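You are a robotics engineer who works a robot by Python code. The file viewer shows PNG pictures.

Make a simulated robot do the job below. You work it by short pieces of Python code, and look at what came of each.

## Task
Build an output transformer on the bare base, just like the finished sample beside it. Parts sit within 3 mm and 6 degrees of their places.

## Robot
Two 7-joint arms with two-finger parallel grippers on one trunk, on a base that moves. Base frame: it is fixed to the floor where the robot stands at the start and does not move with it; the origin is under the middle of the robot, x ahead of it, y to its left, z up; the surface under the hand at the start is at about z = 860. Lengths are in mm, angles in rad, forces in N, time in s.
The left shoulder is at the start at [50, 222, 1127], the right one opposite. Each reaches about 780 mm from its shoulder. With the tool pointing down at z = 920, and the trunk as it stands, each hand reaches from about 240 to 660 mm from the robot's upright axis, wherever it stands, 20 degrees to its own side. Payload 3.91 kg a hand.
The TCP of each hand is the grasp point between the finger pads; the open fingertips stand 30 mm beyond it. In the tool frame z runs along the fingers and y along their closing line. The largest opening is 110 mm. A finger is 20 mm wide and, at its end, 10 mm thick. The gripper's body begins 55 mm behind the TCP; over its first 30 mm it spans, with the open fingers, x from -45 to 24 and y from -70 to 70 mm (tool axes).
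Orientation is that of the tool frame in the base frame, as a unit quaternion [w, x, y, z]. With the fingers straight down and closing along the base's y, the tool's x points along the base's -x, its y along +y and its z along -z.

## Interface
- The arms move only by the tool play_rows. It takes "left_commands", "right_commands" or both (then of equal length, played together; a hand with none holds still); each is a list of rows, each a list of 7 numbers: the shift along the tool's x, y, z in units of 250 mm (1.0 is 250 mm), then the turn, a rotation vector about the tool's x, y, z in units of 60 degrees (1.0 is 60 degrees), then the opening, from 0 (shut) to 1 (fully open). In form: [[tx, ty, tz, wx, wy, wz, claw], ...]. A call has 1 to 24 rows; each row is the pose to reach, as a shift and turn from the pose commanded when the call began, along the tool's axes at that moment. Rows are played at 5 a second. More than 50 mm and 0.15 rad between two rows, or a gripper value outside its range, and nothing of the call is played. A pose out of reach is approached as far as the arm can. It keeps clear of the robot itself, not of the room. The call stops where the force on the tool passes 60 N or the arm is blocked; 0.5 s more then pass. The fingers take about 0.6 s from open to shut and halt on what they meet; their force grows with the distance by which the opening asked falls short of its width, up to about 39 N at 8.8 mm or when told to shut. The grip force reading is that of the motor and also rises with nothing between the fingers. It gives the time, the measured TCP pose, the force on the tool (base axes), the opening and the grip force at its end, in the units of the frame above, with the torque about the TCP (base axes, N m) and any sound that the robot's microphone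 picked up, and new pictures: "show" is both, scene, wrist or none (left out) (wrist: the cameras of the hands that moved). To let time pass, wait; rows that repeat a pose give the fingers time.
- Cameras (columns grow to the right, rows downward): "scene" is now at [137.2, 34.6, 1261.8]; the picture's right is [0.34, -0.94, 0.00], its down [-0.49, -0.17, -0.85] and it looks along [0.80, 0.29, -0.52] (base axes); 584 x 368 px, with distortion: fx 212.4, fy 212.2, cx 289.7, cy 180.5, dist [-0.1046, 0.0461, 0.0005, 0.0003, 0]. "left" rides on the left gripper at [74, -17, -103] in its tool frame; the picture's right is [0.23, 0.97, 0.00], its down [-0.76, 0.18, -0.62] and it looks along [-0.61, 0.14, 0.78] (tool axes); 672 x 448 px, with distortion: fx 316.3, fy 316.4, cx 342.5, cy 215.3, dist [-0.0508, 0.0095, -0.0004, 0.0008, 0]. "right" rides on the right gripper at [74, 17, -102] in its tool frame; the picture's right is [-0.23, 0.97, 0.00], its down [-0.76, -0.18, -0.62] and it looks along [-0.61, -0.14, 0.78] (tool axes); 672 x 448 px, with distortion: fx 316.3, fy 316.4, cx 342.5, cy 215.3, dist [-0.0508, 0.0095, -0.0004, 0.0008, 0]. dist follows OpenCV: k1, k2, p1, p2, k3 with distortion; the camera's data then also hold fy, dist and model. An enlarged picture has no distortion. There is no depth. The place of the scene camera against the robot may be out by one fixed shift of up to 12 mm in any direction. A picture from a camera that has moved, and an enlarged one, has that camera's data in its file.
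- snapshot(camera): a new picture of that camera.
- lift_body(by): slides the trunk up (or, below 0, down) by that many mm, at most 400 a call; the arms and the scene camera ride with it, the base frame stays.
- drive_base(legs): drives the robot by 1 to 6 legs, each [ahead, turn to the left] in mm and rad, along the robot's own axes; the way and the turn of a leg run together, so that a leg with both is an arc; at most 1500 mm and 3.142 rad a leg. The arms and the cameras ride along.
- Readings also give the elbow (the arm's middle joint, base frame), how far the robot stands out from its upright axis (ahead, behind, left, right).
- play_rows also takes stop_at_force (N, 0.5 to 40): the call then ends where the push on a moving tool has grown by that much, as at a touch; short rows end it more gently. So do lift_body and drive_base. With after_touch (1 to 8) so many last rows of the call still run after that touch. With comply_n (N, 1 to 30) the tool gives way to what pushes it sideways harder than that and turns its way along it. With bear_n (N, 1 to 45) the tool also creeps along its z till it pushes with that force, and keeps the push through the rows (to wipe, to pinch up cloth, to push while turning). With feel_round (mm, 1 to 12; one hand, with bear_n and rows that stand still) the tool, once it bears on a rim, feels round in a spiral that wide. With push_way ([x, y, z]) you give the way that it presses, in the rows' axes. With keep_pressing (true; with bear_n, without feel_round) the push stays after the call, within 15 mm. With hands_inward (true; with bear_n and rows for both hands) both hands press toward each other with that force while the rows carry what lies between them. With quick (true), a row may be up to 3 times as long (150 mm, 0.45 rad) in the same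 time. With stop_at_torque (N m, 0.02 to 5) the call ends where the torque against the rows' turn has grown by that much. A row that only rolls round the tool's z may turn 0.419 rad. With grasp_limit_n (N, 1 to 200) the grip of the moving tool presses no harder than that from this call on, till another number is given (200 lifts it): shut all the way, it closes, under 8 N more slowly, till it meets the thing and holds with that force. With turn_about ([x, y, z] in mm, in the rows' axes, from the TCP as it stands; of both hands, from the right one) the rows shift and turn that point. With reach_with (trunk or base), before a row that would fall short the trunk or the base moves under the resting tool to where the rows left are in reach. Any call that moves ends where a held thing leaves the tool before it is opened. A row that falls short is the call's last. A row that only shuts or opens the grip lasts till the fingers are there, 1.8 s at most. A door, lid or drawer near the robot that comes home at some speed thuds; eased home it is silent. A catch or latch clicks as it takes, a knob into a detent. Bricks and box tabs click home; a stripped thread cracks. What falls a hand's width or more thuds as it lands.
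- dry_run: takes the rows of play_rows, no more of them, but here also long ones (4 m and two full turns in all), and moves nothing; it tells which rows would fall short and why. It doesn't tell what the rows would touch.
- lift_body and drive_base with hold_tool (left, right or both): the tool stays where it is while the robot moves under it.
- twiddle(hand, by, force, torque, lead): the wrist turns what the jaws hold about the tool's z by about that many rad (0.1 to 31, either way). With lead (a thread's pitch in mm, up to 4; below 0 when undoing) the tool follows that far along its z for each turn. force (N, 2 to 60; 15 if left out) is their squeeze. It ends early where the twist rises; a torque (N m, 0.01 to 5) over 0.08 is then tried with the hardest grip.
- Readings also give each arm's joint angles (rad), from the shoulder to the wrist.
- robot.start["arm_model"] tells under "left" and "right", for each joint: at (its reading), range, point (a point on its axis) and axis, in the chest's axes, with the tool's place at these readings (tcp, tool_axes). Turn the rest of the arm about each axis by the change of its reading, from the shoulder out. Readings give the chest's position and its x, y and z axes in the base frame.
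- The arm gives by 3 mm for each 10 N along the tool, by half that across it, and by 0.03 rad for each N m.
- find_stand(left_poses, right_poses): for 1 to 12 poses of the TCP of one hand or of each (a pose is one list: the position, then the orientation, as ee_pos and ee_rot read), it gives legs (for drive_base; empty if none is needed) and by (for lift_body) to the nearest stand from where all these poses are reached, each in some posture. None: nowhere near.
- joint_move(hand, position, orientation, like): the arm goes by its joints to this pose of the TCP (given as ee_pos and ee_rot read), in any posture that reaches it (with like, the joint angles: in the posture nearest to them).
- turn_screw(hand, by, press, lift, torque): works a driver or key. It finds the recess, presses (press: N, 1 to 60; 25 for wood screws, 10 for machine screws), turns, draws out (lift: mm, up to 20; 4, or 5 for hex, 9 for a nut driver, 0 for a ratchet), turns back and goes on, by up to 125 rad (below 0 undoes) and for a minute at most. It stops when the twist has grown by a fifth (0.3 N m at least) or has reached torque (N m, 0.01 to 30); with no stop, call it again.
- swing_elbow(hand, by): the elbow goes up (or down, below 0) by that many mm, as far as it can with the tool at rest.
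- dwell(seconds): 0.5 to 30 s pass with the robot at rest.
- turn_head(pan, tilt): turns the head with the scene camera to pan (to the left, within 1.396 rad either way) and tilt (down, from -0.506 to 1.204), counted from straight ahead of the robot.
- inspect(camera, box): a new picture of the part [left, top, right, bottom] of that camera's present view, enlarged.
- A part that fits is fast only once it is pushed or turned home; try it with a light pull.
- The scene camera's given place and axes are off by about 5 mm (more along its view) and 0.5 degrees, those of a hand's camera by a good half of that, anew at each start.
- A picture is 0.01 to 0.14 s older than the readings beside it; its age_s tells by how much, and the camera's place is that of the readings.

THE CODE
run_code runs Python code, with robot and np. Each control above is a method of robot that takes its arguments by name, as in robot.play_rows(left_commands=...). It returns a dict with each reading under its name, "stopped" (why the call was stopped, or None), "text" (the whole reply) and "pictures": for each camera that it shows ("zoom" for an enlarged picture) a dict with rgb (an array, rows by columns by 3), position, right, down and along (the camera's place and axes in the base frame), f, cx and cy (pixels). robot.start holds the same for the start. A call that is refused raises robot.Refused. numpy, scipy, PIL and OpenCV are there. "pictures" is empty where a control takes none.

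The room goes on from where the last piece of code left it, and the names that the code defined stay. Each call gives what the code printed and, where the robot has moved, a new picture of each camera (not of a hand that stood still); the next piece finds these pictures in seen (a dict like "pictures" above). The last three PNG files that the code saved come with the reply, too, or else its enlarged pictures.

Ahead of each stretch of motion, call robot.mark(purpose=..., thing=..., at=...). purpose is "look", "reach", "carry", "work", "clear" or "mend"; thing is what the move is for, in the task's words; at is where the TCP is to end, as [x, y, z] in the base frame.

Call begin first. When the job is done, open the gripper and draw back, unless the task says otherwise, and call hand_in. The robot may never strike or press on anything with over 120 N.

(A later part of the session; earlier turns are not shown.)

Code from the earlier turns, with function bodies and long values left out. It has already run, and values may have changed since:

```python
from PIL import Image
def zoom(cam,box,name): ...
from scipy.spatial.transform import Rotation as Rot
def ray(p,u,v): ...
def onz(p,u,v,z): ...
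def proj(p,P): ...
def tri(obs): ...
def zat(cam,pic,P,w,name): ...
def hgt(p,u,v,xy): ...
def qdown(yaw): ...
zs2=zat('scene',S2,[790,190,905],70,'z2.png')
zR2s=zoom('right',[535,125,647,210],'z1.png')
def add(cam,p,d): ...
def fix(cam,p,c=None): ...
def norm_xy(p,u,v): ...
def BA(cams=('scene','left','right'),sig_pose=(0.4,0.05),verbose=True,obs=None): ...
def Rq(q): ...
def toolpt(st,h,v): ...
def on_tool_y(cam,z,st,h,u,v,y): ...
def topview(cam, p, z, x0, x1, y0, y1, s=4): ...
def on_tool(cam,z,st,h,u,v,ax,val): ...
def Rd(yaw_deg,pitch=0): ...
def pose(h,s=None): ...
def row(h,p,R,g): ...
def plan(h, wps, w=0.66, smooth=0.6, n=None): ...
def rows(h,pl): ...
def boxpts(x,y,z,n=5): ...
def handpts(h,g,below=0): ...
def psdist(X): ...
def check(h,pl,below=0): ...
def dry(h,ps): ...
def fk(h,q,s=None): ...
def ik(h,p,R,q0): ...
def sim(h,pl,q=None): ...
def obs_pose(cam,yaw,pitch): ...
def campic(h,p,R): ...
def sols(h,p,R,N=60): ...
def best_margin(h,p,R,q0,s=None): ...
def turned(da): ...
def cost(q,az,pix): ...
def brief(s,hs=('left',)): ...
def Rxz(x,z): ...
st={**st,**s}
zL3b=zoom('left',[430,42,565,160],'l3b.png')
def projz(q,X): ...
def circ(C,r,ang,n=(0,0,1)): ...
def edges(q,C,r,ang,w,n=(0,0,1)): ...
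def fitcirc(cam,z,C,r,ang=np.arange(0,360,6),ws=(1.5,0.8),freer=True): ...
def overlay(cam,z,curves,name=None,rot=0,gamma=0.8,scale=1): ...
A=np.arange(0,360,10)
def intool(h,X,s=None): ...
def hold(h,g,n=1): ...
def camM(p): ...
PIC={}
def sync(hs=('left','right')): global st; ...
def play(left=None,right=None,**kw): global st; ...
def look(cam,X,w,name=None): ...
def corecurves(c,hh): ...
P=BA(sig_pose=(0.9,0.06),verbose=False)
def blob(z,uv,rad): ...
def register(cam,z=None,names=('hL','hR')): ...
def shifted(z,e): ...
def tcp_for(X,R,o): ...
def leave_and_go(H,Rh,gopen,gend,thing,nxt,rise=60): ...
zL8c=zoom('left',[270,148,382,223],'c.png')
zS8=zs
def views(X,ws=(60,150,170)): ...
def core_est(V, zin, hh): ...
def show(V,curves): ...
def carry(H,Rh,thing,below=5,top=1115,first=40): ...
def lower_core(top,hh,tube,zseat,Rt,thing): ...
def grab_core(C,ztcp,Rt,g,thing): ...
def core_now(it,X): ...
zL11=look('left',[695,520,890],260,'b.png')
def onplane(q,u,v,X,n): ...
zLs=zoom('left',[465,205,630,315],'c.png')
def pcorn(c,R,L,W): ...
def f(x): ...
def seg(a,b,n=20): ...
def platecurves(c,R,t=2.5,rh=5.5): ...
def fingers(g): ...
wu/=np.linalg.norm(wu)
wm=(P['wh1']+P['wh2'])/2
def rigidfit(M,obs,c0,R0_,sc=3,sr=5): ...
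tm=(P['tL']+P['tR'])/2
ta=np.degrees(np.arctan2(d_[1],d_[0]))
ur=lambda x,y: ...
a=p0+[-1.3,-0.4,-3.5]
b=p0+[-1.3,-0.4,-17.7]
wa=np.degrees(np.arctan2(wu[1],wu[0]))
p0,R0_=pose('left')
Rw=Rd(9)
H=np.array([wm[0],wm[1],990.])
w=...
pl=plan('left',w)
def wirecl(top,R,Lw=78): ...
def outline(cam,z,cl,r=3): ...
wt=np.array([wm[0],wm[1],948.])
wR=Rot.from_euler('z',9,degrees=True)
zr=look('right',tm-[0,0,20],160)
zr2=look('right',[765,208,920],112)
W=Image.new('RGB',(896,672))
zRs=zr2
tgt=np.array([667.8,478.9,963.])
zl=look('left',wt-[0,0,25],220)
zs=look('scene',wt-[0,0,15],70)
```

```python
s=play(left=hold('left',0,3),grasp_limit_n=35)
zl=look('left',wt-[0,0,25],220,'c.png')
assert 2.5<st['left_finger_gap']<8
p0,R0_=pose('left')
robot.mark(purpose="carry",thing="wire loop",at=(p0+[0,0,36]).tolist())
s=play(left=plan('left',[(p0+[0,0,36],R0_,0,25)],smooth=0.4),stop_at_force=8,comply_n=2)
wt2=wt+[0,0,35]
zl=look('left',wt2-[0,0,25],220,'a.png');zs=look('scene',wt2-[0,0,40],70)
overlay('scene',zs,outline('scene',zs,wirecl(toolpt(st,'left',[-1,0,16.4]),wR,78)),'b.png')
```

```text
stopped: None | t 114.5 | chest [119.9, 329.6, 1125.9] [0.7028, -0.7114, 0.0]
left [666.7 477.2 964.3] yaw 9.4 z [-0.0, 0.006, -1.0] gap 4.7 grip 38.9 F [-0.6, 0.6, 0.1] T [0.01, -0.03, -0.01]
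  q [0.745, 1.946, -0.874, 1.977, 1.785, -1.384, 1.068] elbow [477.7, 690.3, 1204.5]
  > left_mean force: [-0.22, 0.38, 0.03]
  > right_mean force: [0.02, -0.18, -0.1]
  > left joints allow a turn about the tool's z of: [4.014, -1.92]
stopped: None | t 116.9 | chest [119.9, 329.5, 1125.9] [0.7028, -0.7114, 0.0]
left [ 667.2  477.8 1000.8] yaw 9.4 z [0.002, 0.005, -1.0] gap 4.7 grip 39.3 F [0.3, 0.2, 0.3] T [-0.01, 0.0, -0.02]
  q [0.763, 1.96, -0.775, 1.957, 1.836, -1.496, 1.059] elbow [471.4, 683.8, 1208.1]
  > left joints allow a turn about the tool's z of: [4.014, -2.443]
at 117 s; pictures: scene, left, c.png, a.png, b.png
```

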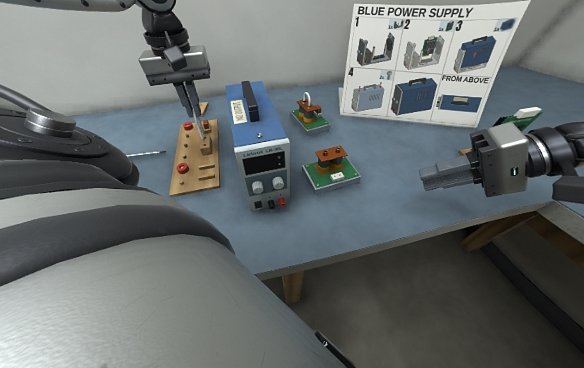

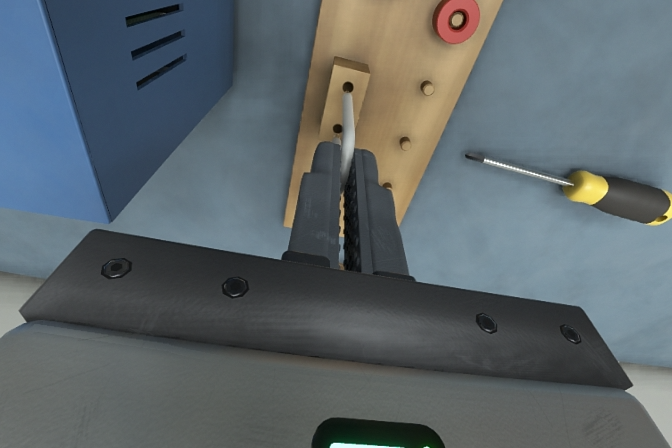

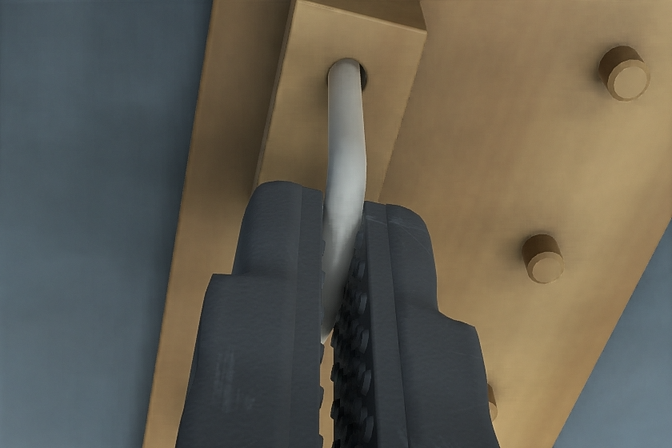

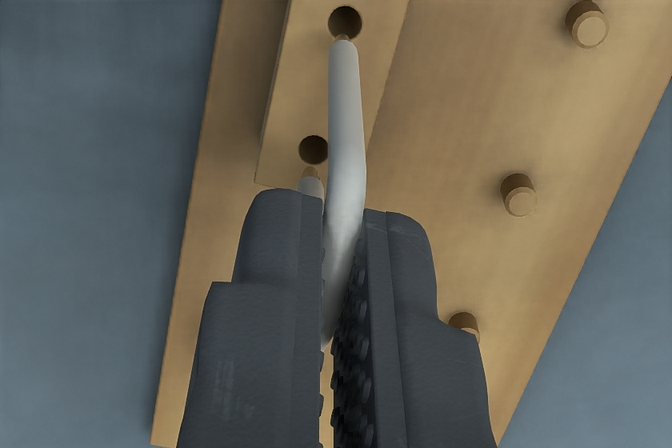

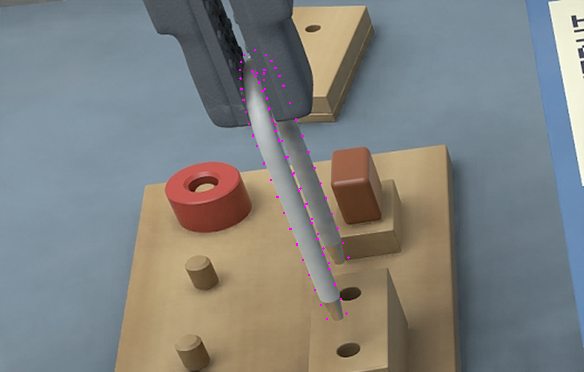

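```python
win=np.array([-0.8,-0.7,16.6]);Rt=Rd(ta-180);H=tcp_for(tm+[0,0,7+78],Rt,win)+[0,1,0];print(H)
p0,R0_=pose('left')
w=[([p0[0]-3,p0[1],1060],Rd(5),0,170),([p0[0]-15,p0[1]-10,1168],Rd(-10),0,220),([H[0],H[1]+2,1168],Rd(-65),0,220),(H+[0,0,35],Rt,0,200),(H,Rt,0,80)]
pl=plan('left',w);check('left',pl,below=66);t=robot.dry_run(left_commands=rows('left',pl))['text'];print(t)
assert t.startswith('every')
robot.mark(purpose="carry",thing="wire loop",at=H.tolist())
s=play(left=pl)
assert s['stopped'] is None
V=views(tm+[0,0,30],(70,170,190));e=V['left']['position']-PIC['left']['position']
wX=toolpt(st,'left',win)+e;wRn=pose('left')[1]*Rd(0).inv()
tb=[circ(P[k],4.75,A[::2]) for k in('tL','tR')]
for c,n,ro in (('right','a.png',90),('scene','b.png',0),('left','c.png',0)): overlay(c,V[c],outline(c,V[c],wirecl(wX,wRn))+tb,n,ro,scale=2 if c!='left' else 1)
print(wX-tm)
```

```text
[ 564.   185.6 1032.7]
left 20 rows; least gap to supply 22 at row 9
every row is in reach
stopped: None | t 121.3 | chest [119.9, 329.5, 1126.0] [0.7028, -0.7114, 0.0]
left [ 563.6  186.5 1032.6] yaw -75.7 z [-0.002, -0.001, -1.0] gap 4.7 grip 38.8 F [0.3, 0.1, -0.4] T [-0.03, -0.03, 0.02]
  q [-0.74, 2.393, 0.827, 1.887, 2.1, -1.316, 0.316] elbow [566.0, 467.3, 1285.1]
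  > left joints allow a turn about the tool's z of: [3.316, -2.793]
scene shift [[-0.35, -0.08, -0.27], [-0.26, -0.12, -0.18]]
right shift [[-0.27, 0.53, 0.48], [-0.15, 0.6, 0.66]]
left shift [[0.55, -1.86, 0.53], [0.54, -1.84, 0.62]]
[ 0.1 -0.  85.5]
at 121 s; pictures: scene, left, a.png, b.png, c.png
```

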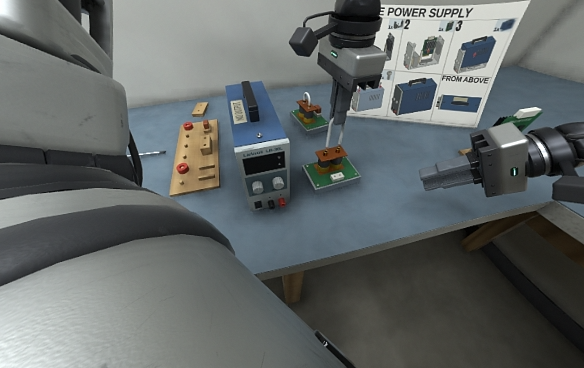

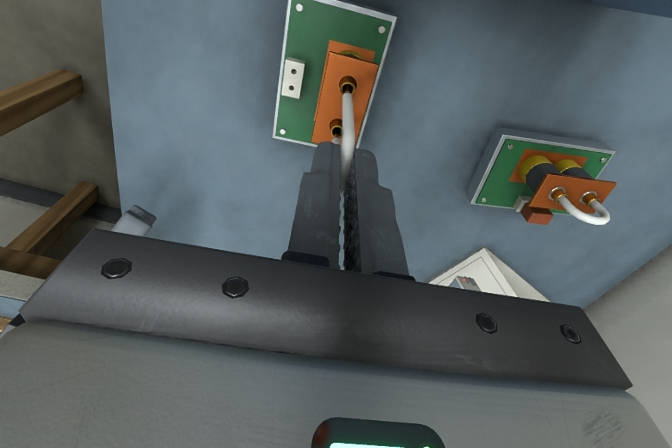

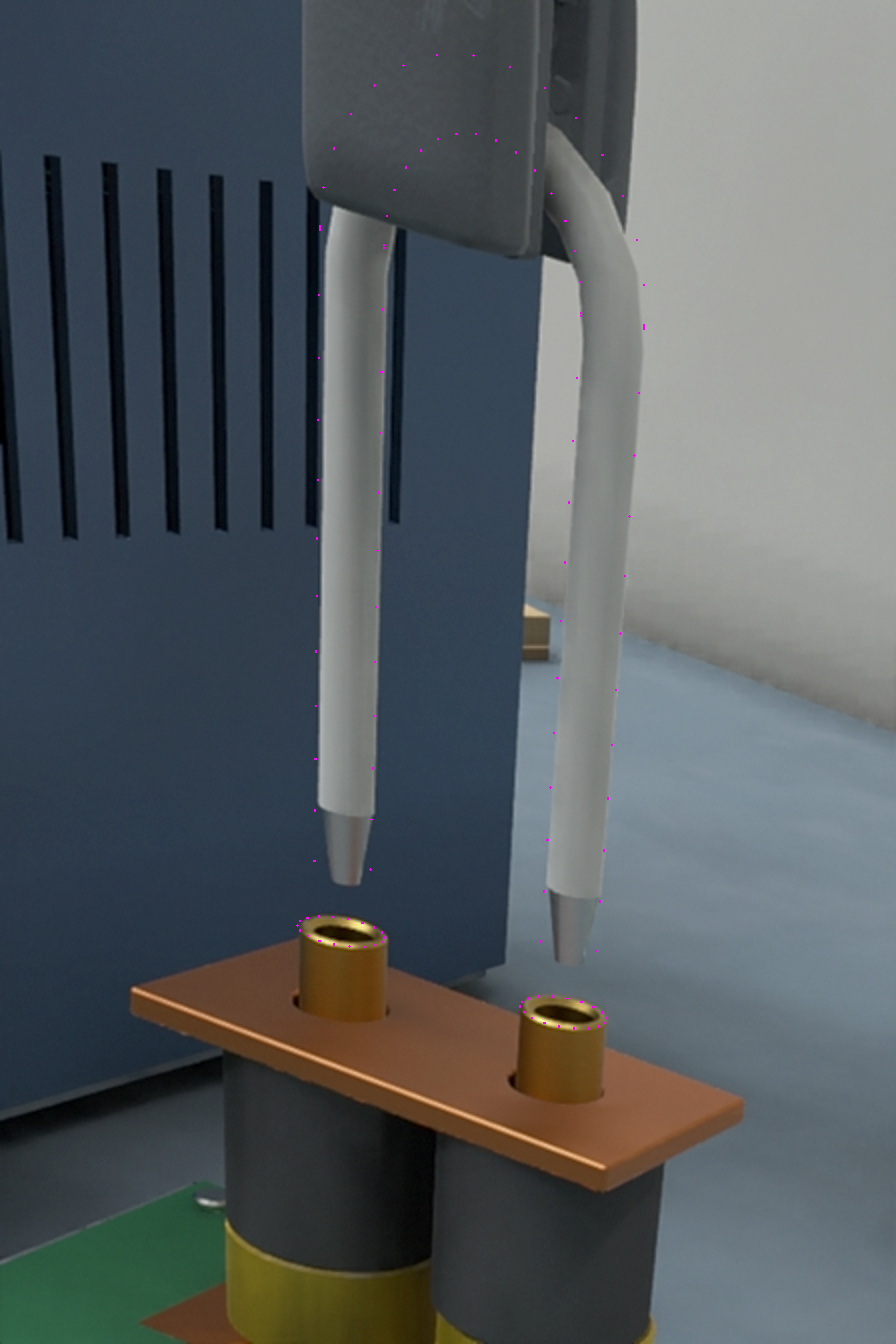

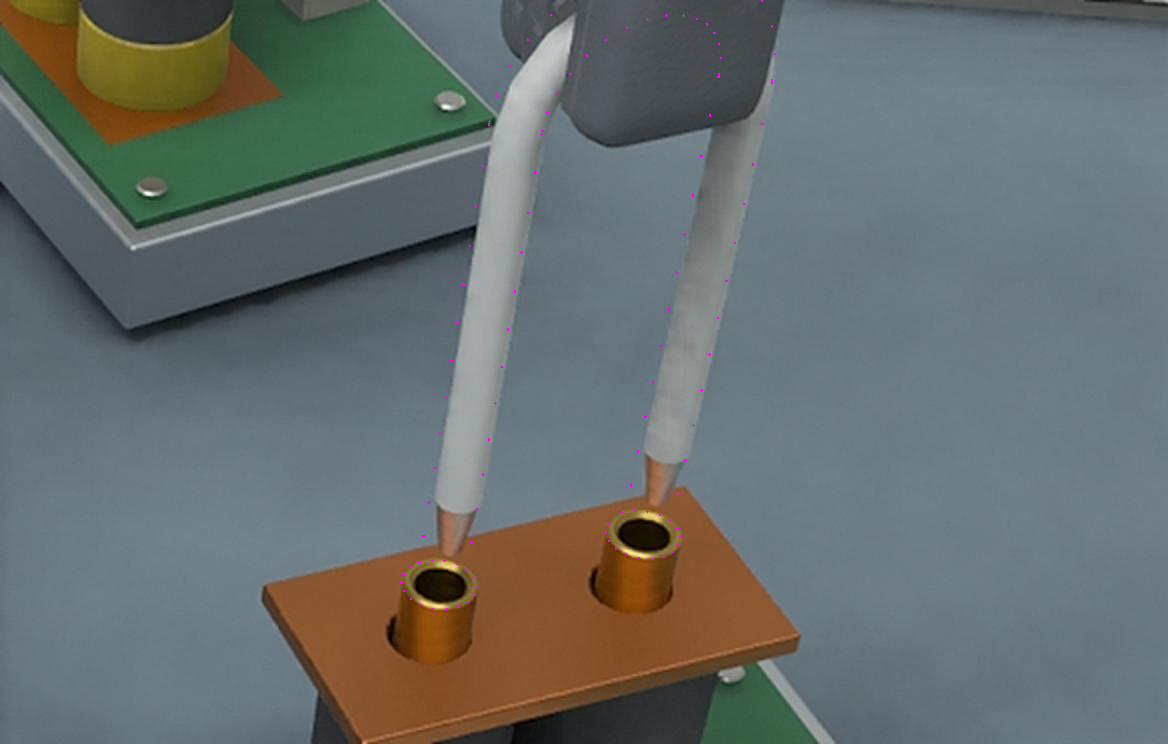

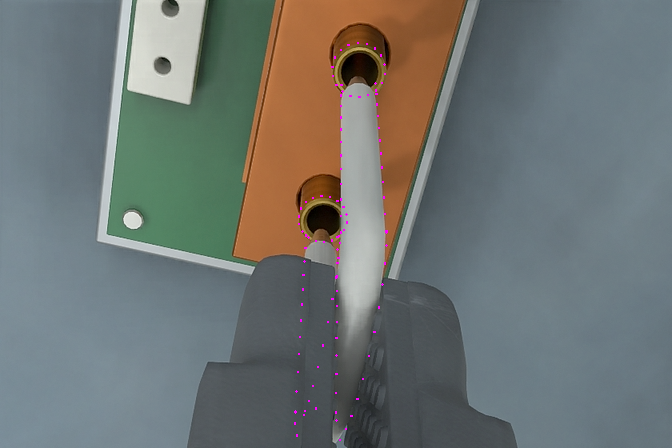

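```python
e_r=register('right')
qR=fix('right',shifted(zRs,e_r))
sn,e1=tri([(qR,366,219),(fix('scene',zs2),308,147),(fix('left',zLs),392,254),(fix('right',zR2s),373,308)]);sf,e2=tri([(qR,671-286,251),(fix('scene',zs2),270,102),(fix('left',zLs),511,291)]);print(sn,e1,sf,e2)
sR=Rot.from_euler('z',20.3,degrees=True);sm=sn+sR.apply([14.55,0,0])
tp=hgt(qR,507,260,sm[:2]);print('sample wire top',tp,tp[2]-sn[2])
print('tips',tri([(fix('right',V['right']),671-883/2,347/2),(fix('scene',V['scene']),451/2,548/2)]),tri([(fix('right',V['right']),671-963/2,570/2),(fix('scene',V['scene']),657/2,499/2)]),P['tL'],P['tR'])
# capacitor model, origin at the middle of its top
def capcurves(c,R,L=21,W=12,Hc=20,lead=0):
    X=c+R.apply([[-L/2,-W/2,0],[-L/2,W/2,0],[L/2,W/2,0],[L/2,-W/2,0]]);dz=R.apply([0,0,-1]);out=[]
    for i in range(4): out+=[seg(X[i],X[(i+1)%4],10),seg(X[i]+dz*Hc,X[(i+1)%4]+dz*Hc,10),seg(X[i],X[i]+dz*Hc,8)]
    if lead:
        for sg in(-1,1): out.append(seg(c+R.apply([6*sg,0,-Hc]),c+R.apply([6*sg,0,-Hc-lead]),6))
    return out
hm=(P['hL']+P['hR'])/2;print(hm,np.linalg.norm((hm-tm)[:2]))
sc=sm+sR.apply([0,-38.1,0]);sc[2]=sn[2]-40.8+21
i1=overlay('right',shifted(zRs,e_r),capcurves(sc,sR)+outline('right',zRs,wirecl(np.r_[sm[:2],tp[2]],sR,36)),None,90,scale=2).crop((200,250,896,1250));i1.save('a.png')
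cc=np.array([753.5,492.0,899.5])
print(tri([(fix('left',zL8c),301,333),(fix('left',zL11),428,413),(fix('scene',zS8),350,114),(fix('left',zL3b),256,379)]))
```

```text
right shift [[-0.27, 0.53, 0.48], [-0.14, 0.6, 0.67]]
[753.5 205.1 930. ] [0.31, 0.88, 1.14, 0.49] [782.9 214.9 929.3] [0.25, 1.17, 1.36]
sample wire top [767.1 210.2 957.8] 27.797158939668407
tips (array([560. , 196.9, 936.8]), [0.11, 0.11]) (array([567. , 168.8, 936.9]), [0.09, 0.09]) [559.9 197.8 931.1] [567.1 169.6 931.1]
[526.6 174.2 890.3] 38.10299639647392
(array([750.7, 491.8, 897.5]), [0.88, 0.75, 1.36, 1.56])
at 121 s; pictures: a.png
```

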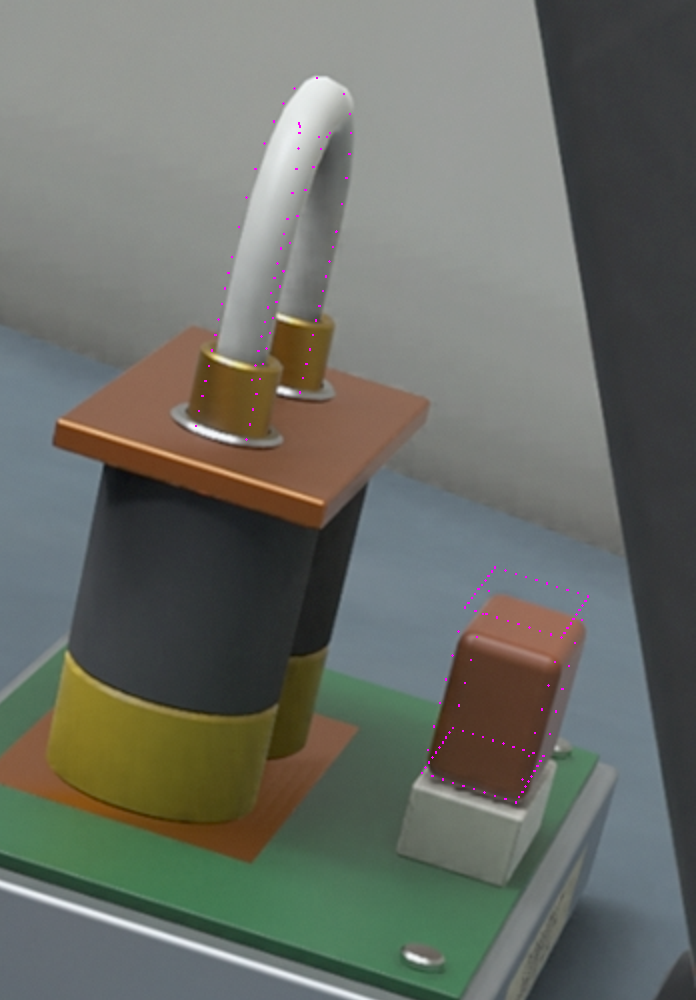

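```python
p0,R0_=pose('left');pw0=p0.copy();a=p0+[0.1,0.75,-4];b=p0+[0.1,0.75,-57.5]
robot.mark(purpose="carry",thing="wire loop",at=b.tolist())
s=play(left=plan('left',[(a,R0_,0,10),(a-[0,0,11],R0_,0,12),(b+[0,0,5],R0_,0,22),(b,R0_,0,8)],smooth=0.2),stop_at_force=6,comply_n=2)
print('went',pose('left')[0]-pw0)
zr=look('right',tm+[0,0,0],160);overlay('right',zr,[],'a.png',90);zs=look('scene',tm+[0,0,0],60,'b.png')
```

```text
stopped: None | t 125.6 | chest [119.7, 329.7, 1126.1] [0.7028, -0.7114, 0.0003]
left [563.4 187.5 977.3] yaw -75.7 z [0.0, -0.005, -1.0] gap 4.7 grip 39.1 F [-1.0, 1.6, 5.3] T [0.03, -0.05, -0.02]
  q [-0.834, 2.4, 0.766, 1.934, 2.002, -1.178, 0.36] elbow [574.7, 458.3, 1268.9]
  > left joints allow a turn about the tool's z of: [3.316, -2.618]
went [ -0.2   1.1 -55.3]
at 126 s; pictures: scene, left, a.png, b.png
```

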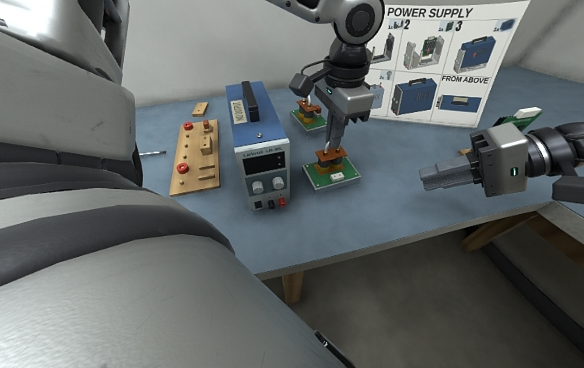

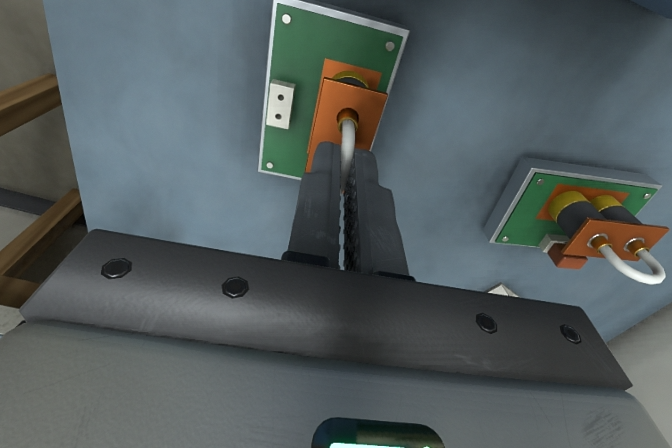

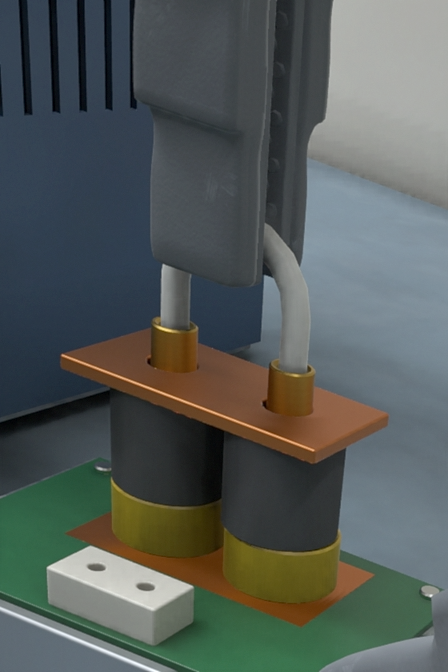

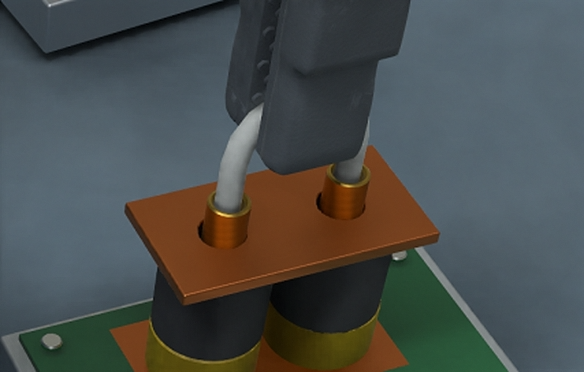

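```python
def wire_h(name):
    z=shifted(look('right',tm+[0,0,8],112),register('right'));top=tm+[0.2,0,27.8]
    return overlay('right',z,outline('right',z,wirecl(top,Rot.from_euler('z',ta,degrees=True),28))+tb,name,90),z
i1,zw1=wire_h(None)
p0,R0_=pose('left')
robot.mark(purpose="work",thing="wire loop",at=p0.tolist())
s=play(left=hold('left',0,6),bear_n=14)
i2,zw2=wire_h(None)
W=Image.new('RGB',(896,672));W.paste(i1,(0,0));W.paste(i2,(448,0));W.save('a.png')
```

```text
right shift [[-0.27, 0.52, 0.46], [-0.18, 0.61, 0.64]]
stopped: None | t 127.0 | chest [119.9, 330.7, 1125.7] [0.7028, -0.7114, 0.001]
left [563.6 186.1 977.9] yaw -75.7 z [0.005, -0.001, -1.0] gap 4.7 grip 39.1 F [0.0, 2.4, 14.2] T [0.11, -0.07, -0.02]
  q [-0.834, 2.403, 0.764, 1.934, 2.0, -1.178, 0.363] elbow [573.8, 456.1, 1266.6]
  > left_mean force: [0.39, 2.1, 12.44]
  > right_mean force: [0.07, -0.04, -0.09]
  > left joints allow a turn about the tool's z of: [3.316, -2.618]
right shift [[2.19, -1.71, -0.02], [2.19, -1.67, 0.22]]
at 127 s; pictures: scene, a.png
```

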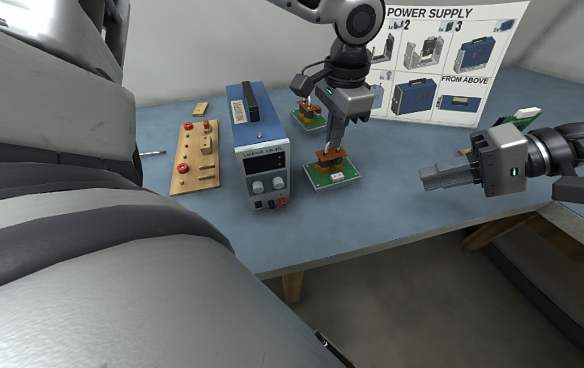

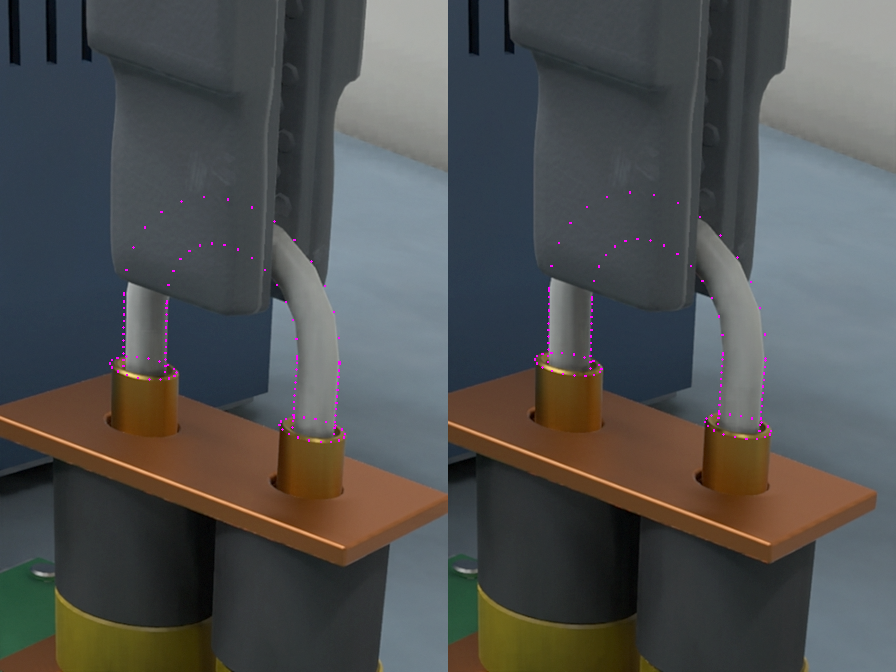

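```python
e=register('scene');e=register('right');e=register('left')
s=robot.snapshot(camera='left');print(s['text']);print([k for k in s])
```

```text
scene shift [[-0.32, -0.07, -0.25], [-0.26, -0.13, -0.18]]
right shift [[2.19, -1.71, -0.02], [2.18, -1.66, 0.22]]
left shift [[0.05, -0.56, 0.21], [-0.02, -0.53, 0.24]]
taken
['stopped', 'text', 'taken', 'pictures']
at 127 s; pictures: 414_zoom.png, 416_zoom.png, 418_zoom.png
```

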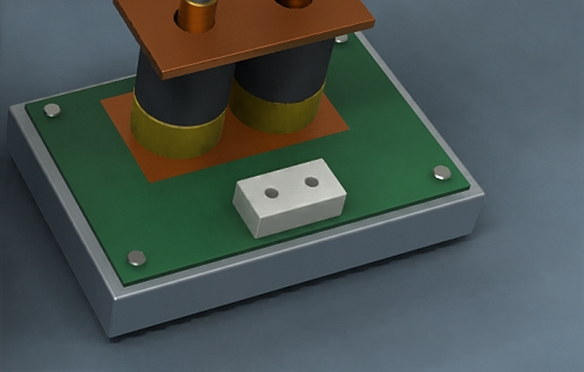

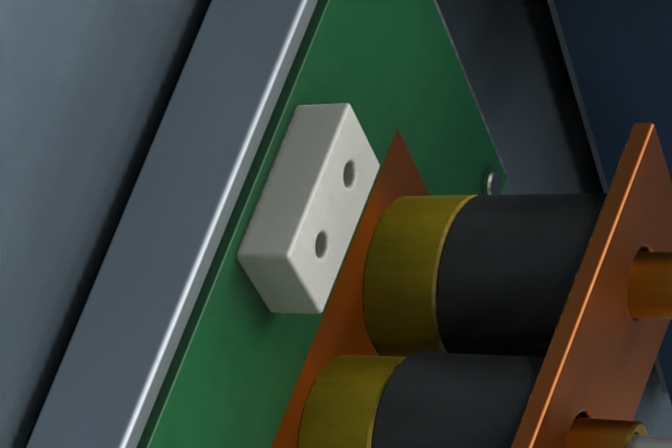

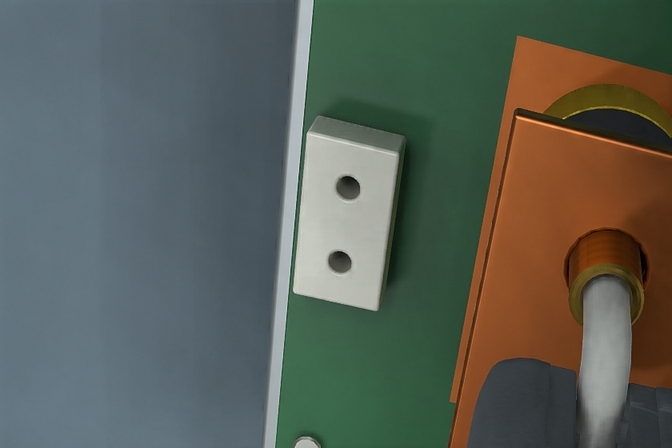

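```python
s=robot.dwell(seconds=0.5);print([l for l in s['text'].split('\n') if 'mean' in l or 'sound' in l]);Fz=s['left_mean force'][2] if 'left_mean force' in s else s['left_wrist_force'][2]
sync();p0,R0_=pose('left');up=Fz*0.3+1.8;print(up)
robot.mark(purpose="work",thing="wire loop",at=(p0+[0,0,up]).tolist())
s=play(left=[(p0+[0,0,up*k],R0_,0) for k in (0.33,0.66,1,1,1)])
i3,zw3=wire_h(None)
W=Image.new('RGB',(896,672));W.paste(i2,(0,0));W.paste(i3,(448,0));W.save('a.png')
```

```text
['left_mean force: [0.24, 2.35, 12.85]', 'right_mean force: [-0.33, -0.07, 0.03]']
5.654999999999999
stopped: None | t 128.6 | chest [120.4, 329.3, 1126.5] [0.7028, -0.7114, 0.0002]
left [562.7 186.  978. ] yaw -75.7 z [-0.001, -0.003, -1.0] gap 4.7 grip 39.3 F [-0.1, -0.6, 1.9] T [-0.03, -0.01, 0.01]
  q [-0.833, 2.4, 0.764, 1.934, 2.004, -1.178, 0.36] elbow [574.5, 454.1, 1268.4]
  > left_mean force: [0.18, 0.03, 2.75]
  > right_mean force: [0.61, -0.23, 0.0]
  > left joints allow a turn about the tool's z of: [3.316, -2.618]
right shift [[2.23, -1.7, 0.03], [2.22, -1.66, 0.26]]
at 129 s; pictures: scene, a.png
```

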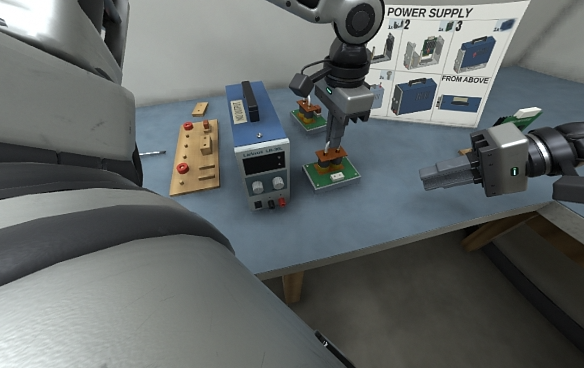

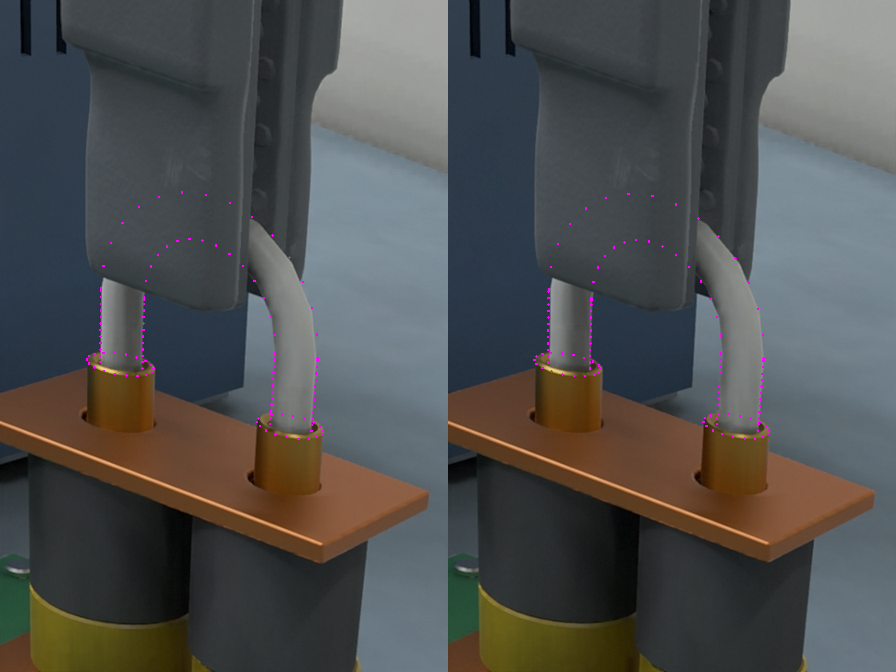

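```python
p0,R0_=pose('left');up=3.2
s=play(left=[(p0+[0,0,up*k],R0_,0) for k in (0.5,1,1,1,1)])
i4,zw4=wire_h(None)
W=Image.new('RGB',(896,672));W.paste(i3,(0,0));W.paste(i4,(448,0));W.save('a.png')
```

```text
stopped: None | t 129.7 | chest [120.5, 329.2, 1126.5] [0.7028, -0.7114, 0.0]
left [563.1 186.4 979.6] yaw -75.7 z [-0.001, -0.004, -1.0] gap 4.7 grip 39.1 F [-0.1, -0.5, 0.0] T [-0.03, 0.03, -0.02]
  q [-0.827, 2.398, 0.766, 1.934, 2.007, -1.183, 0.358] elbow [577.4, 457.8, 1270.7]
  > left_mean force: [0.02, 0.13, -0.24]
  > right_mean force: [-0.15, -0.38, 0.05]
  > left joints allow a turn about the tool's z of: [3.316, -2.793]
right shift [[1.15, -0.94, -0.08], [1.2, -0.9, 0.14]]
at 130 s; pictures: scene, a.png
```

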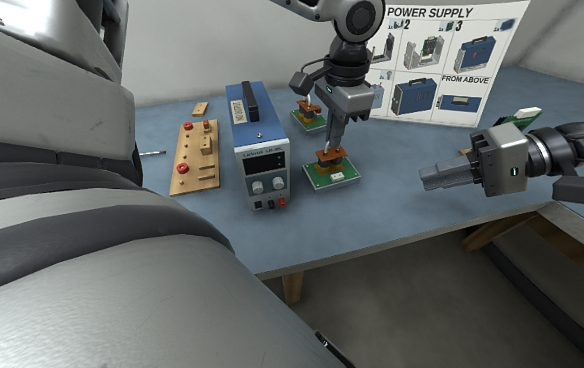

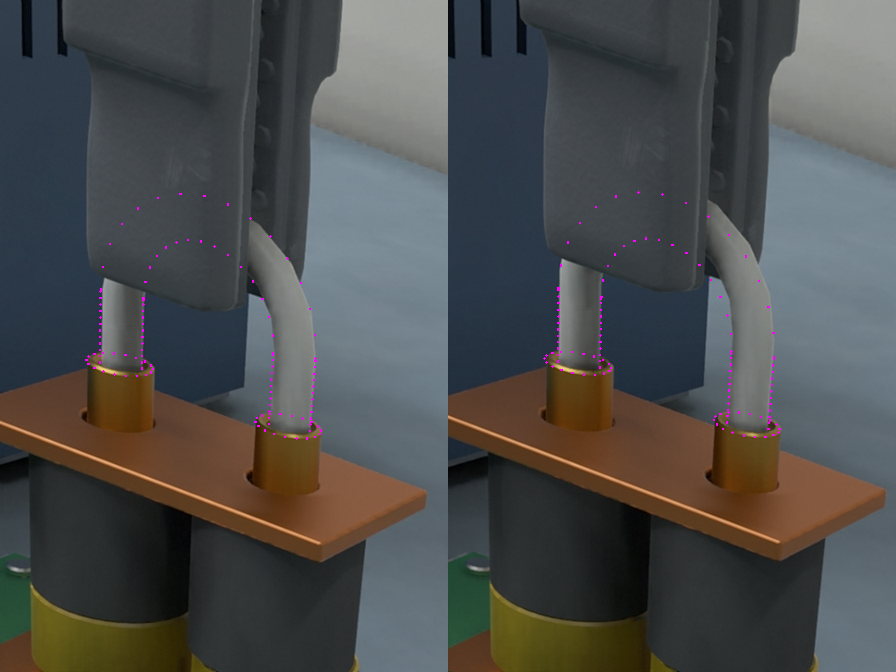

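```python
p0,R0_=pose('left')
robot.mark(purpose="work",thing="wire loop",at=(p0-[0,0,2.5]).tolist())
s=play(left=hold('left',0,9),bear_n=24)
i5,zw5=wire_h(None)
W=Image.new('RGB',(896,672));W.paste(i3,(0,0));W.paste(i5,(448,0));W.save('a.png')
cc=np.array([750.7,491.8,897.5]);cR=Rot.from_euler('z',9,degrees=True)
W=Image.new('RGB',(1344,896))
for i,(c,z) in enumerate((('left',zL8c),('left',zL11),('scene',zS8),('left',zL3b))): W.paste(overlay(c,z,capcurves(cc,cR,22,12,18)),(672*(i%2),448*(i//2)))
W.save('b.png')
```

```text
stopped: None | t 131.7 | chest [117.8, 331.1, 1125.6] [0.7028, -0.7114, 0.002]
left [562.4 186.  976.4] yaw -75.6 z [0.002, -0.0, -1.0] gap 4.7 grip 39.3 F [-1.4, 3.6, 23.0] T [0.32, 0.06, 0.01]
  q [-0.836, 2.405, 0.764, 1.929, 2.002, -1.176, 0.358] elbow [575.8, 453.6, 1265.4]
  > left_mean force: [-0.93, 3.39, 19.34]
  > right_mean force: [-0.04, 0.0, 0.17]
  > left joints allow a turn about the tool's z of: [3.316, -2.618]
right shift [[0.77, -0.77, -0.24], [0.78, -0.68, -0.03]]
at 132 s; pictures: scene, a.png, b.png
```

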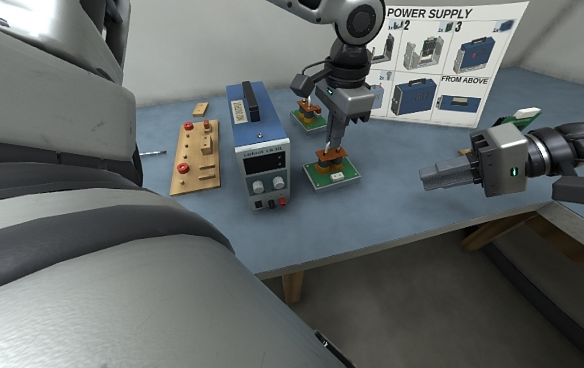

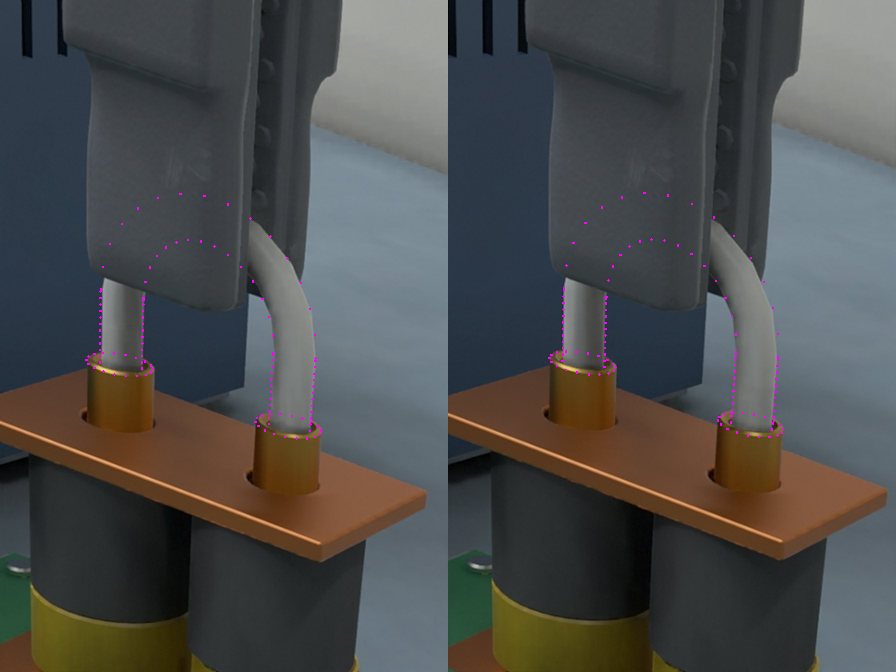

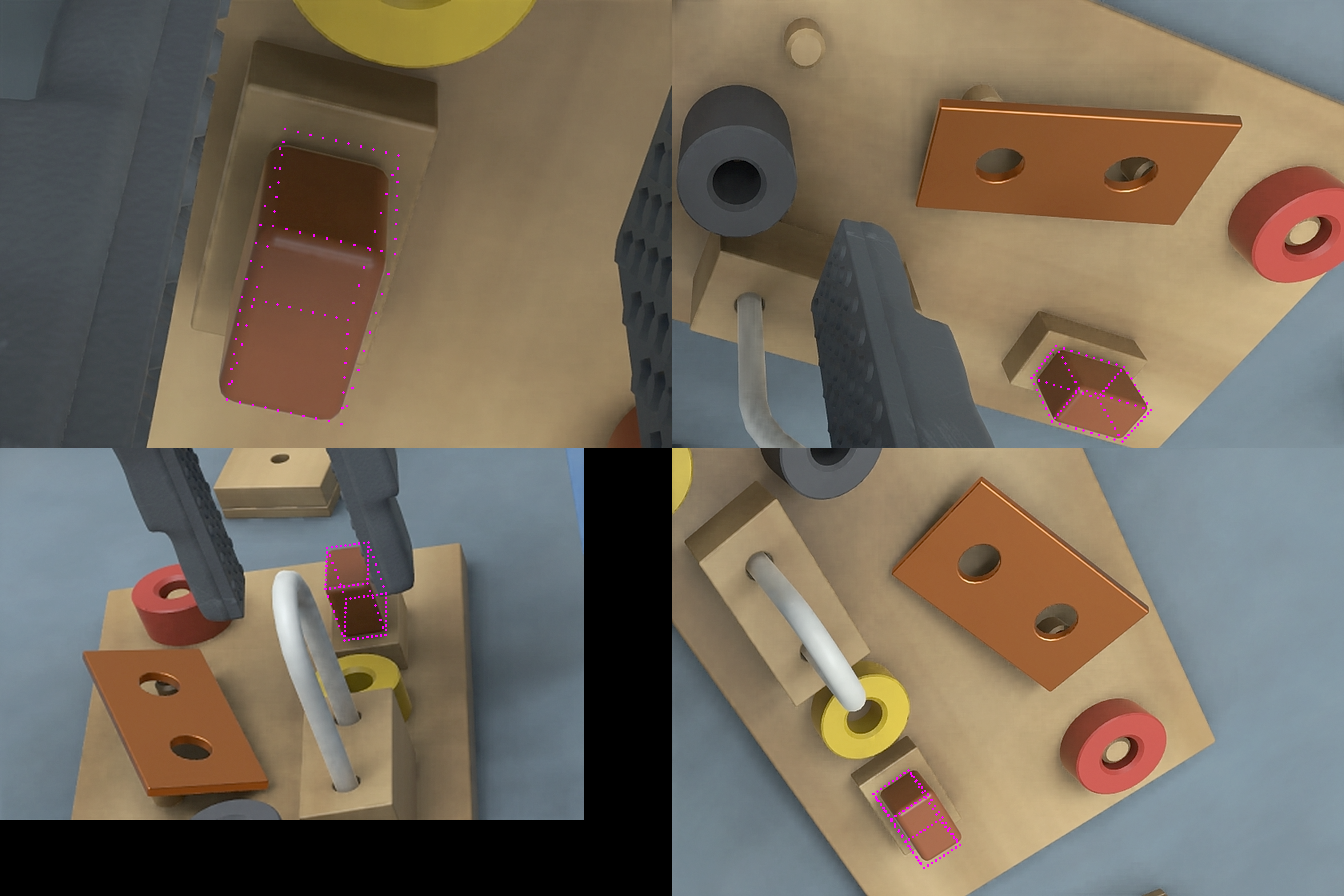

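```python
p0,R0_=pose('left')
robot.mark(purpose="clear",thing="wire loop",at=p0.tolist())
s=play(left=[(p0+[0,0,11.5*k],R0_,0) for k in (0.33,0.66,1)])
s=leave_and_go([750.9,491.5,945],Rd(-81),18,32,"wire loop","capacitor",rise=30)
assert s['stopped'] is None
zl=look('left',cc-[0,0,8],120);overlay('left',zl,capcurves(cc,cR,22,12,18),'a.png',scale=2);zLc=zl
zs=look('scene',cc,50);overlay('scene',zs,capcurves(cc,cR,22,12,18),'b.png')
i6,_=wire_h('c.png')
```

```text
stopped: None | t 132.8 | chest [119.9, 329.1, 1125.6] [0.7027, -0.7115, -0.0002]
left [563.7 186.3 977.4] yaw -75.6 z [-0.001, -0.004, -1.0] gap 4.7 grip 39.5 F [-0.1, -1.3, -0.1] T [-0.05, 0.01, 0.0]
  q [-0.829, 2.398, 0.761, 1.937, 2.004, -1.175, 0.358] elbow [573.7, 461.8, 1266.3]
  > left joints allow a turn about the tool's z of: [3.316, -2.618]
stopped: None | t 133.3 | chest [119.8, 329.2, 1125.8] [0.7028, -0.7114, 0.0]
left [563.6 186.4 977.6] yaw -75.6 z [-0.001, -0.004, -1.0] gap 18.8 grip 0.1 F [0.2, -1.6, 0.1] T [0.01, -0.05, -0.01]
  q [-0.829, 2.398, 0.763, 1.937, 2.004, -1.176, 0.358] elbow [574.2, 459.0, 1268.7]
  > left_mean force: [-0.05, -0.11, -0.11]
  > right_mean force: [0.02, -0.12, -0.05]
  > left joints allow a turn about the tool's z of: [3.316, -2.618]
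left 21 rows; least gap to supply 32 at row 10
stopped: None | t 138.3 | chest [119.8, 329.3, 1125.3] [0.7028, -0.7114, 0.0]
left [751.2 491.9 942.9] yaw -81.4 z [0.005, 0.004, -1.0] gap 31.7 grip 0.0 F [-0.4, 0.3, 0.2] T [0.01, -0.01, 0.02]
  q [0.461, 1.751, -0.602, 1.588, 1.724, -1.435, -0.714] elbow [523.2, 662.8, 1169.4]
  > left joints allow a turn about the tool's z of: [2.269, -4.189]
right shift [[1.08, -0.77, 0.09], [1.15, -0.75, 0.29]]
at 138 s; pictures: scene, left, a.png, b.png, c.png
```

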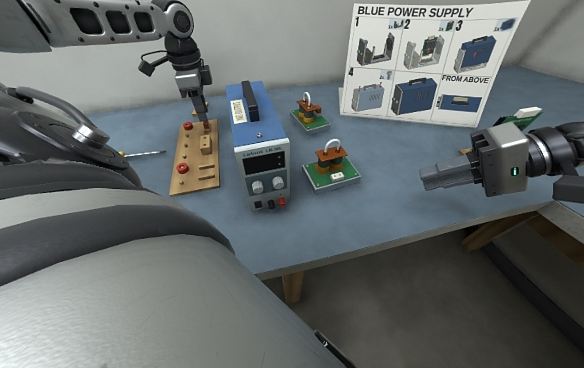

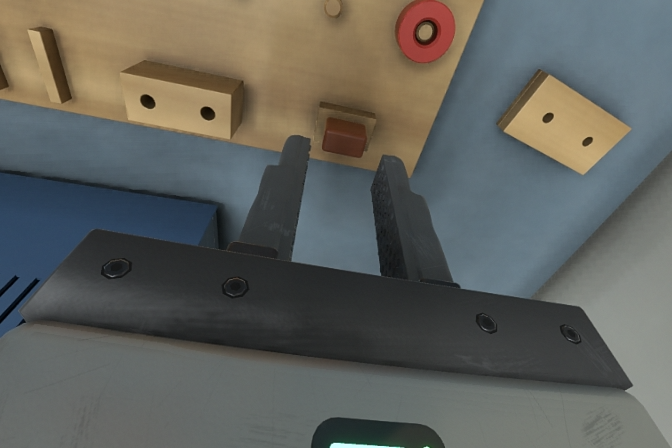

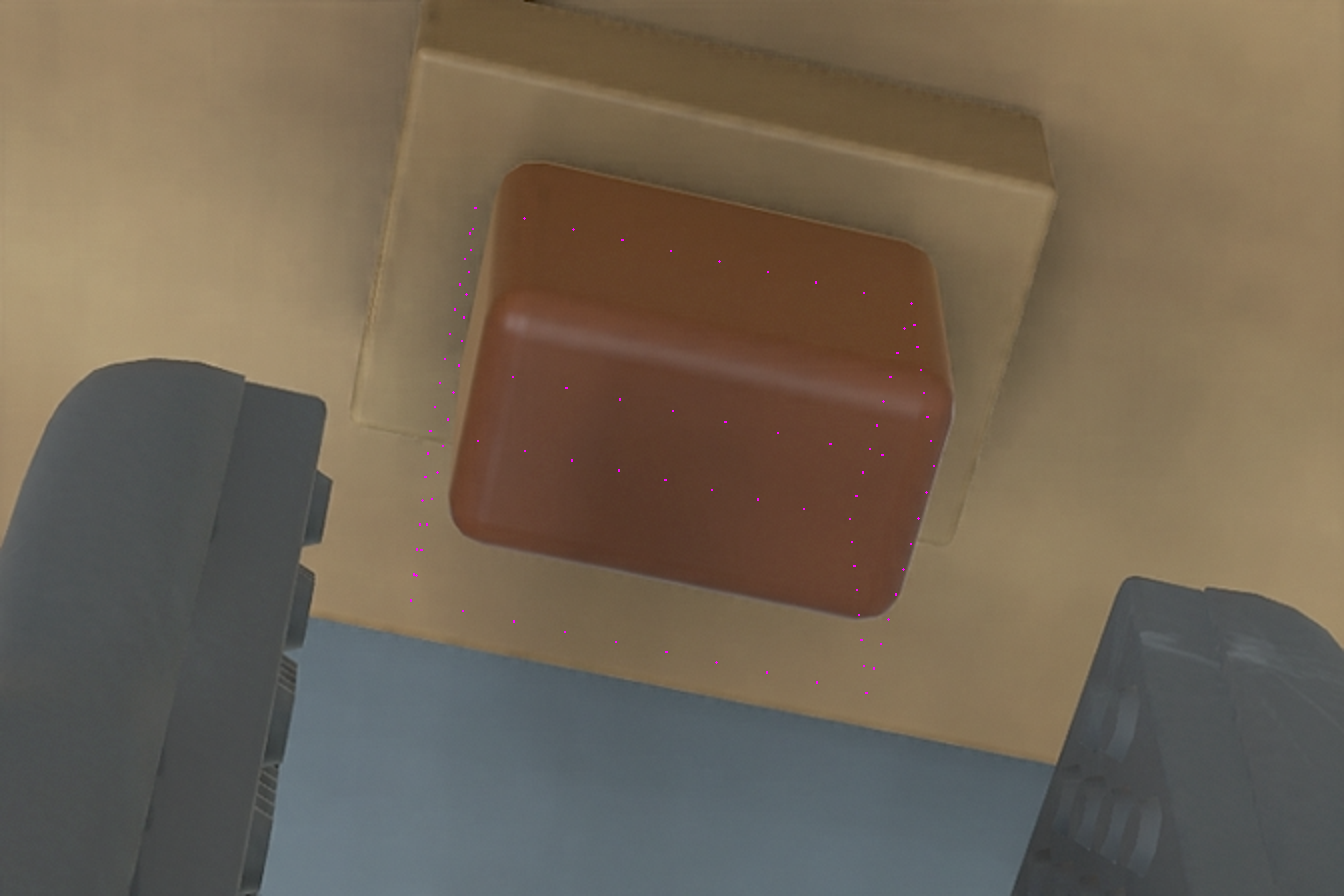

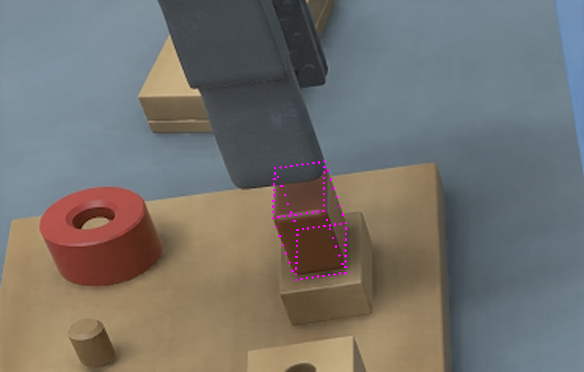

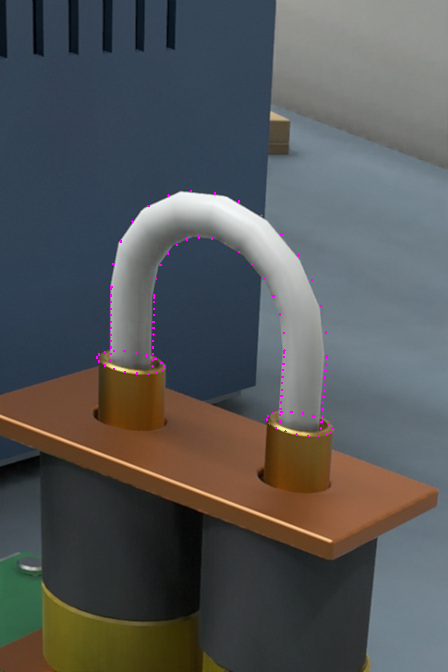

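```python
c3=onz(fix('left',zLc),697/2,457/2,897.2);print(c3,intool('left',c3))
Rc=Rd(-81);tgt=np.array([c3[0],c3[1],913.5])-Rc.apply([0,-0.7,0])
robot.mark(purpose="reach",thing="capacitor",at=tgt.tolist())
s=play(left=plan('left',[(tgt+[0,0,16],Rc,32,35),(tgt,Rc,32,30)],smooth=0.4))
zl=zoom('left',[280,130,415,220],'a.png');overlay('left',zl,capcurves(c3,cR,22,12,18),'a.png');print(intool('left',c3))
zs=look('scene',cc,50,'b.png')
```

```text
[750.5 495.7 897.2] [ 3.7 -0.4 45.7]
stopped: None | t 140.0 | chest [119.8, 329.2, 1125.3] [0.7028, -0.7114, 0.0]
left [753.  493.8 915.3] yaw -80.9 z [-0.005, -0.002, -1.0] gap 31.7 grip 0.0 F [-0.1, -0.2, -0.1] T [-0.02, -0.04, -0.05]
  q [0.44, 1.737, -0.668, 1.571, 1.73, -1.354, -0.726] elbow [521.9, 658.6, 1165.4]
  > left joints allow a turn about the tool's z of: [2.269, -3.665]
[ 2.3 -2.1 18.1]
at 140 s; pictures: scene, left, a.png, b.png
```

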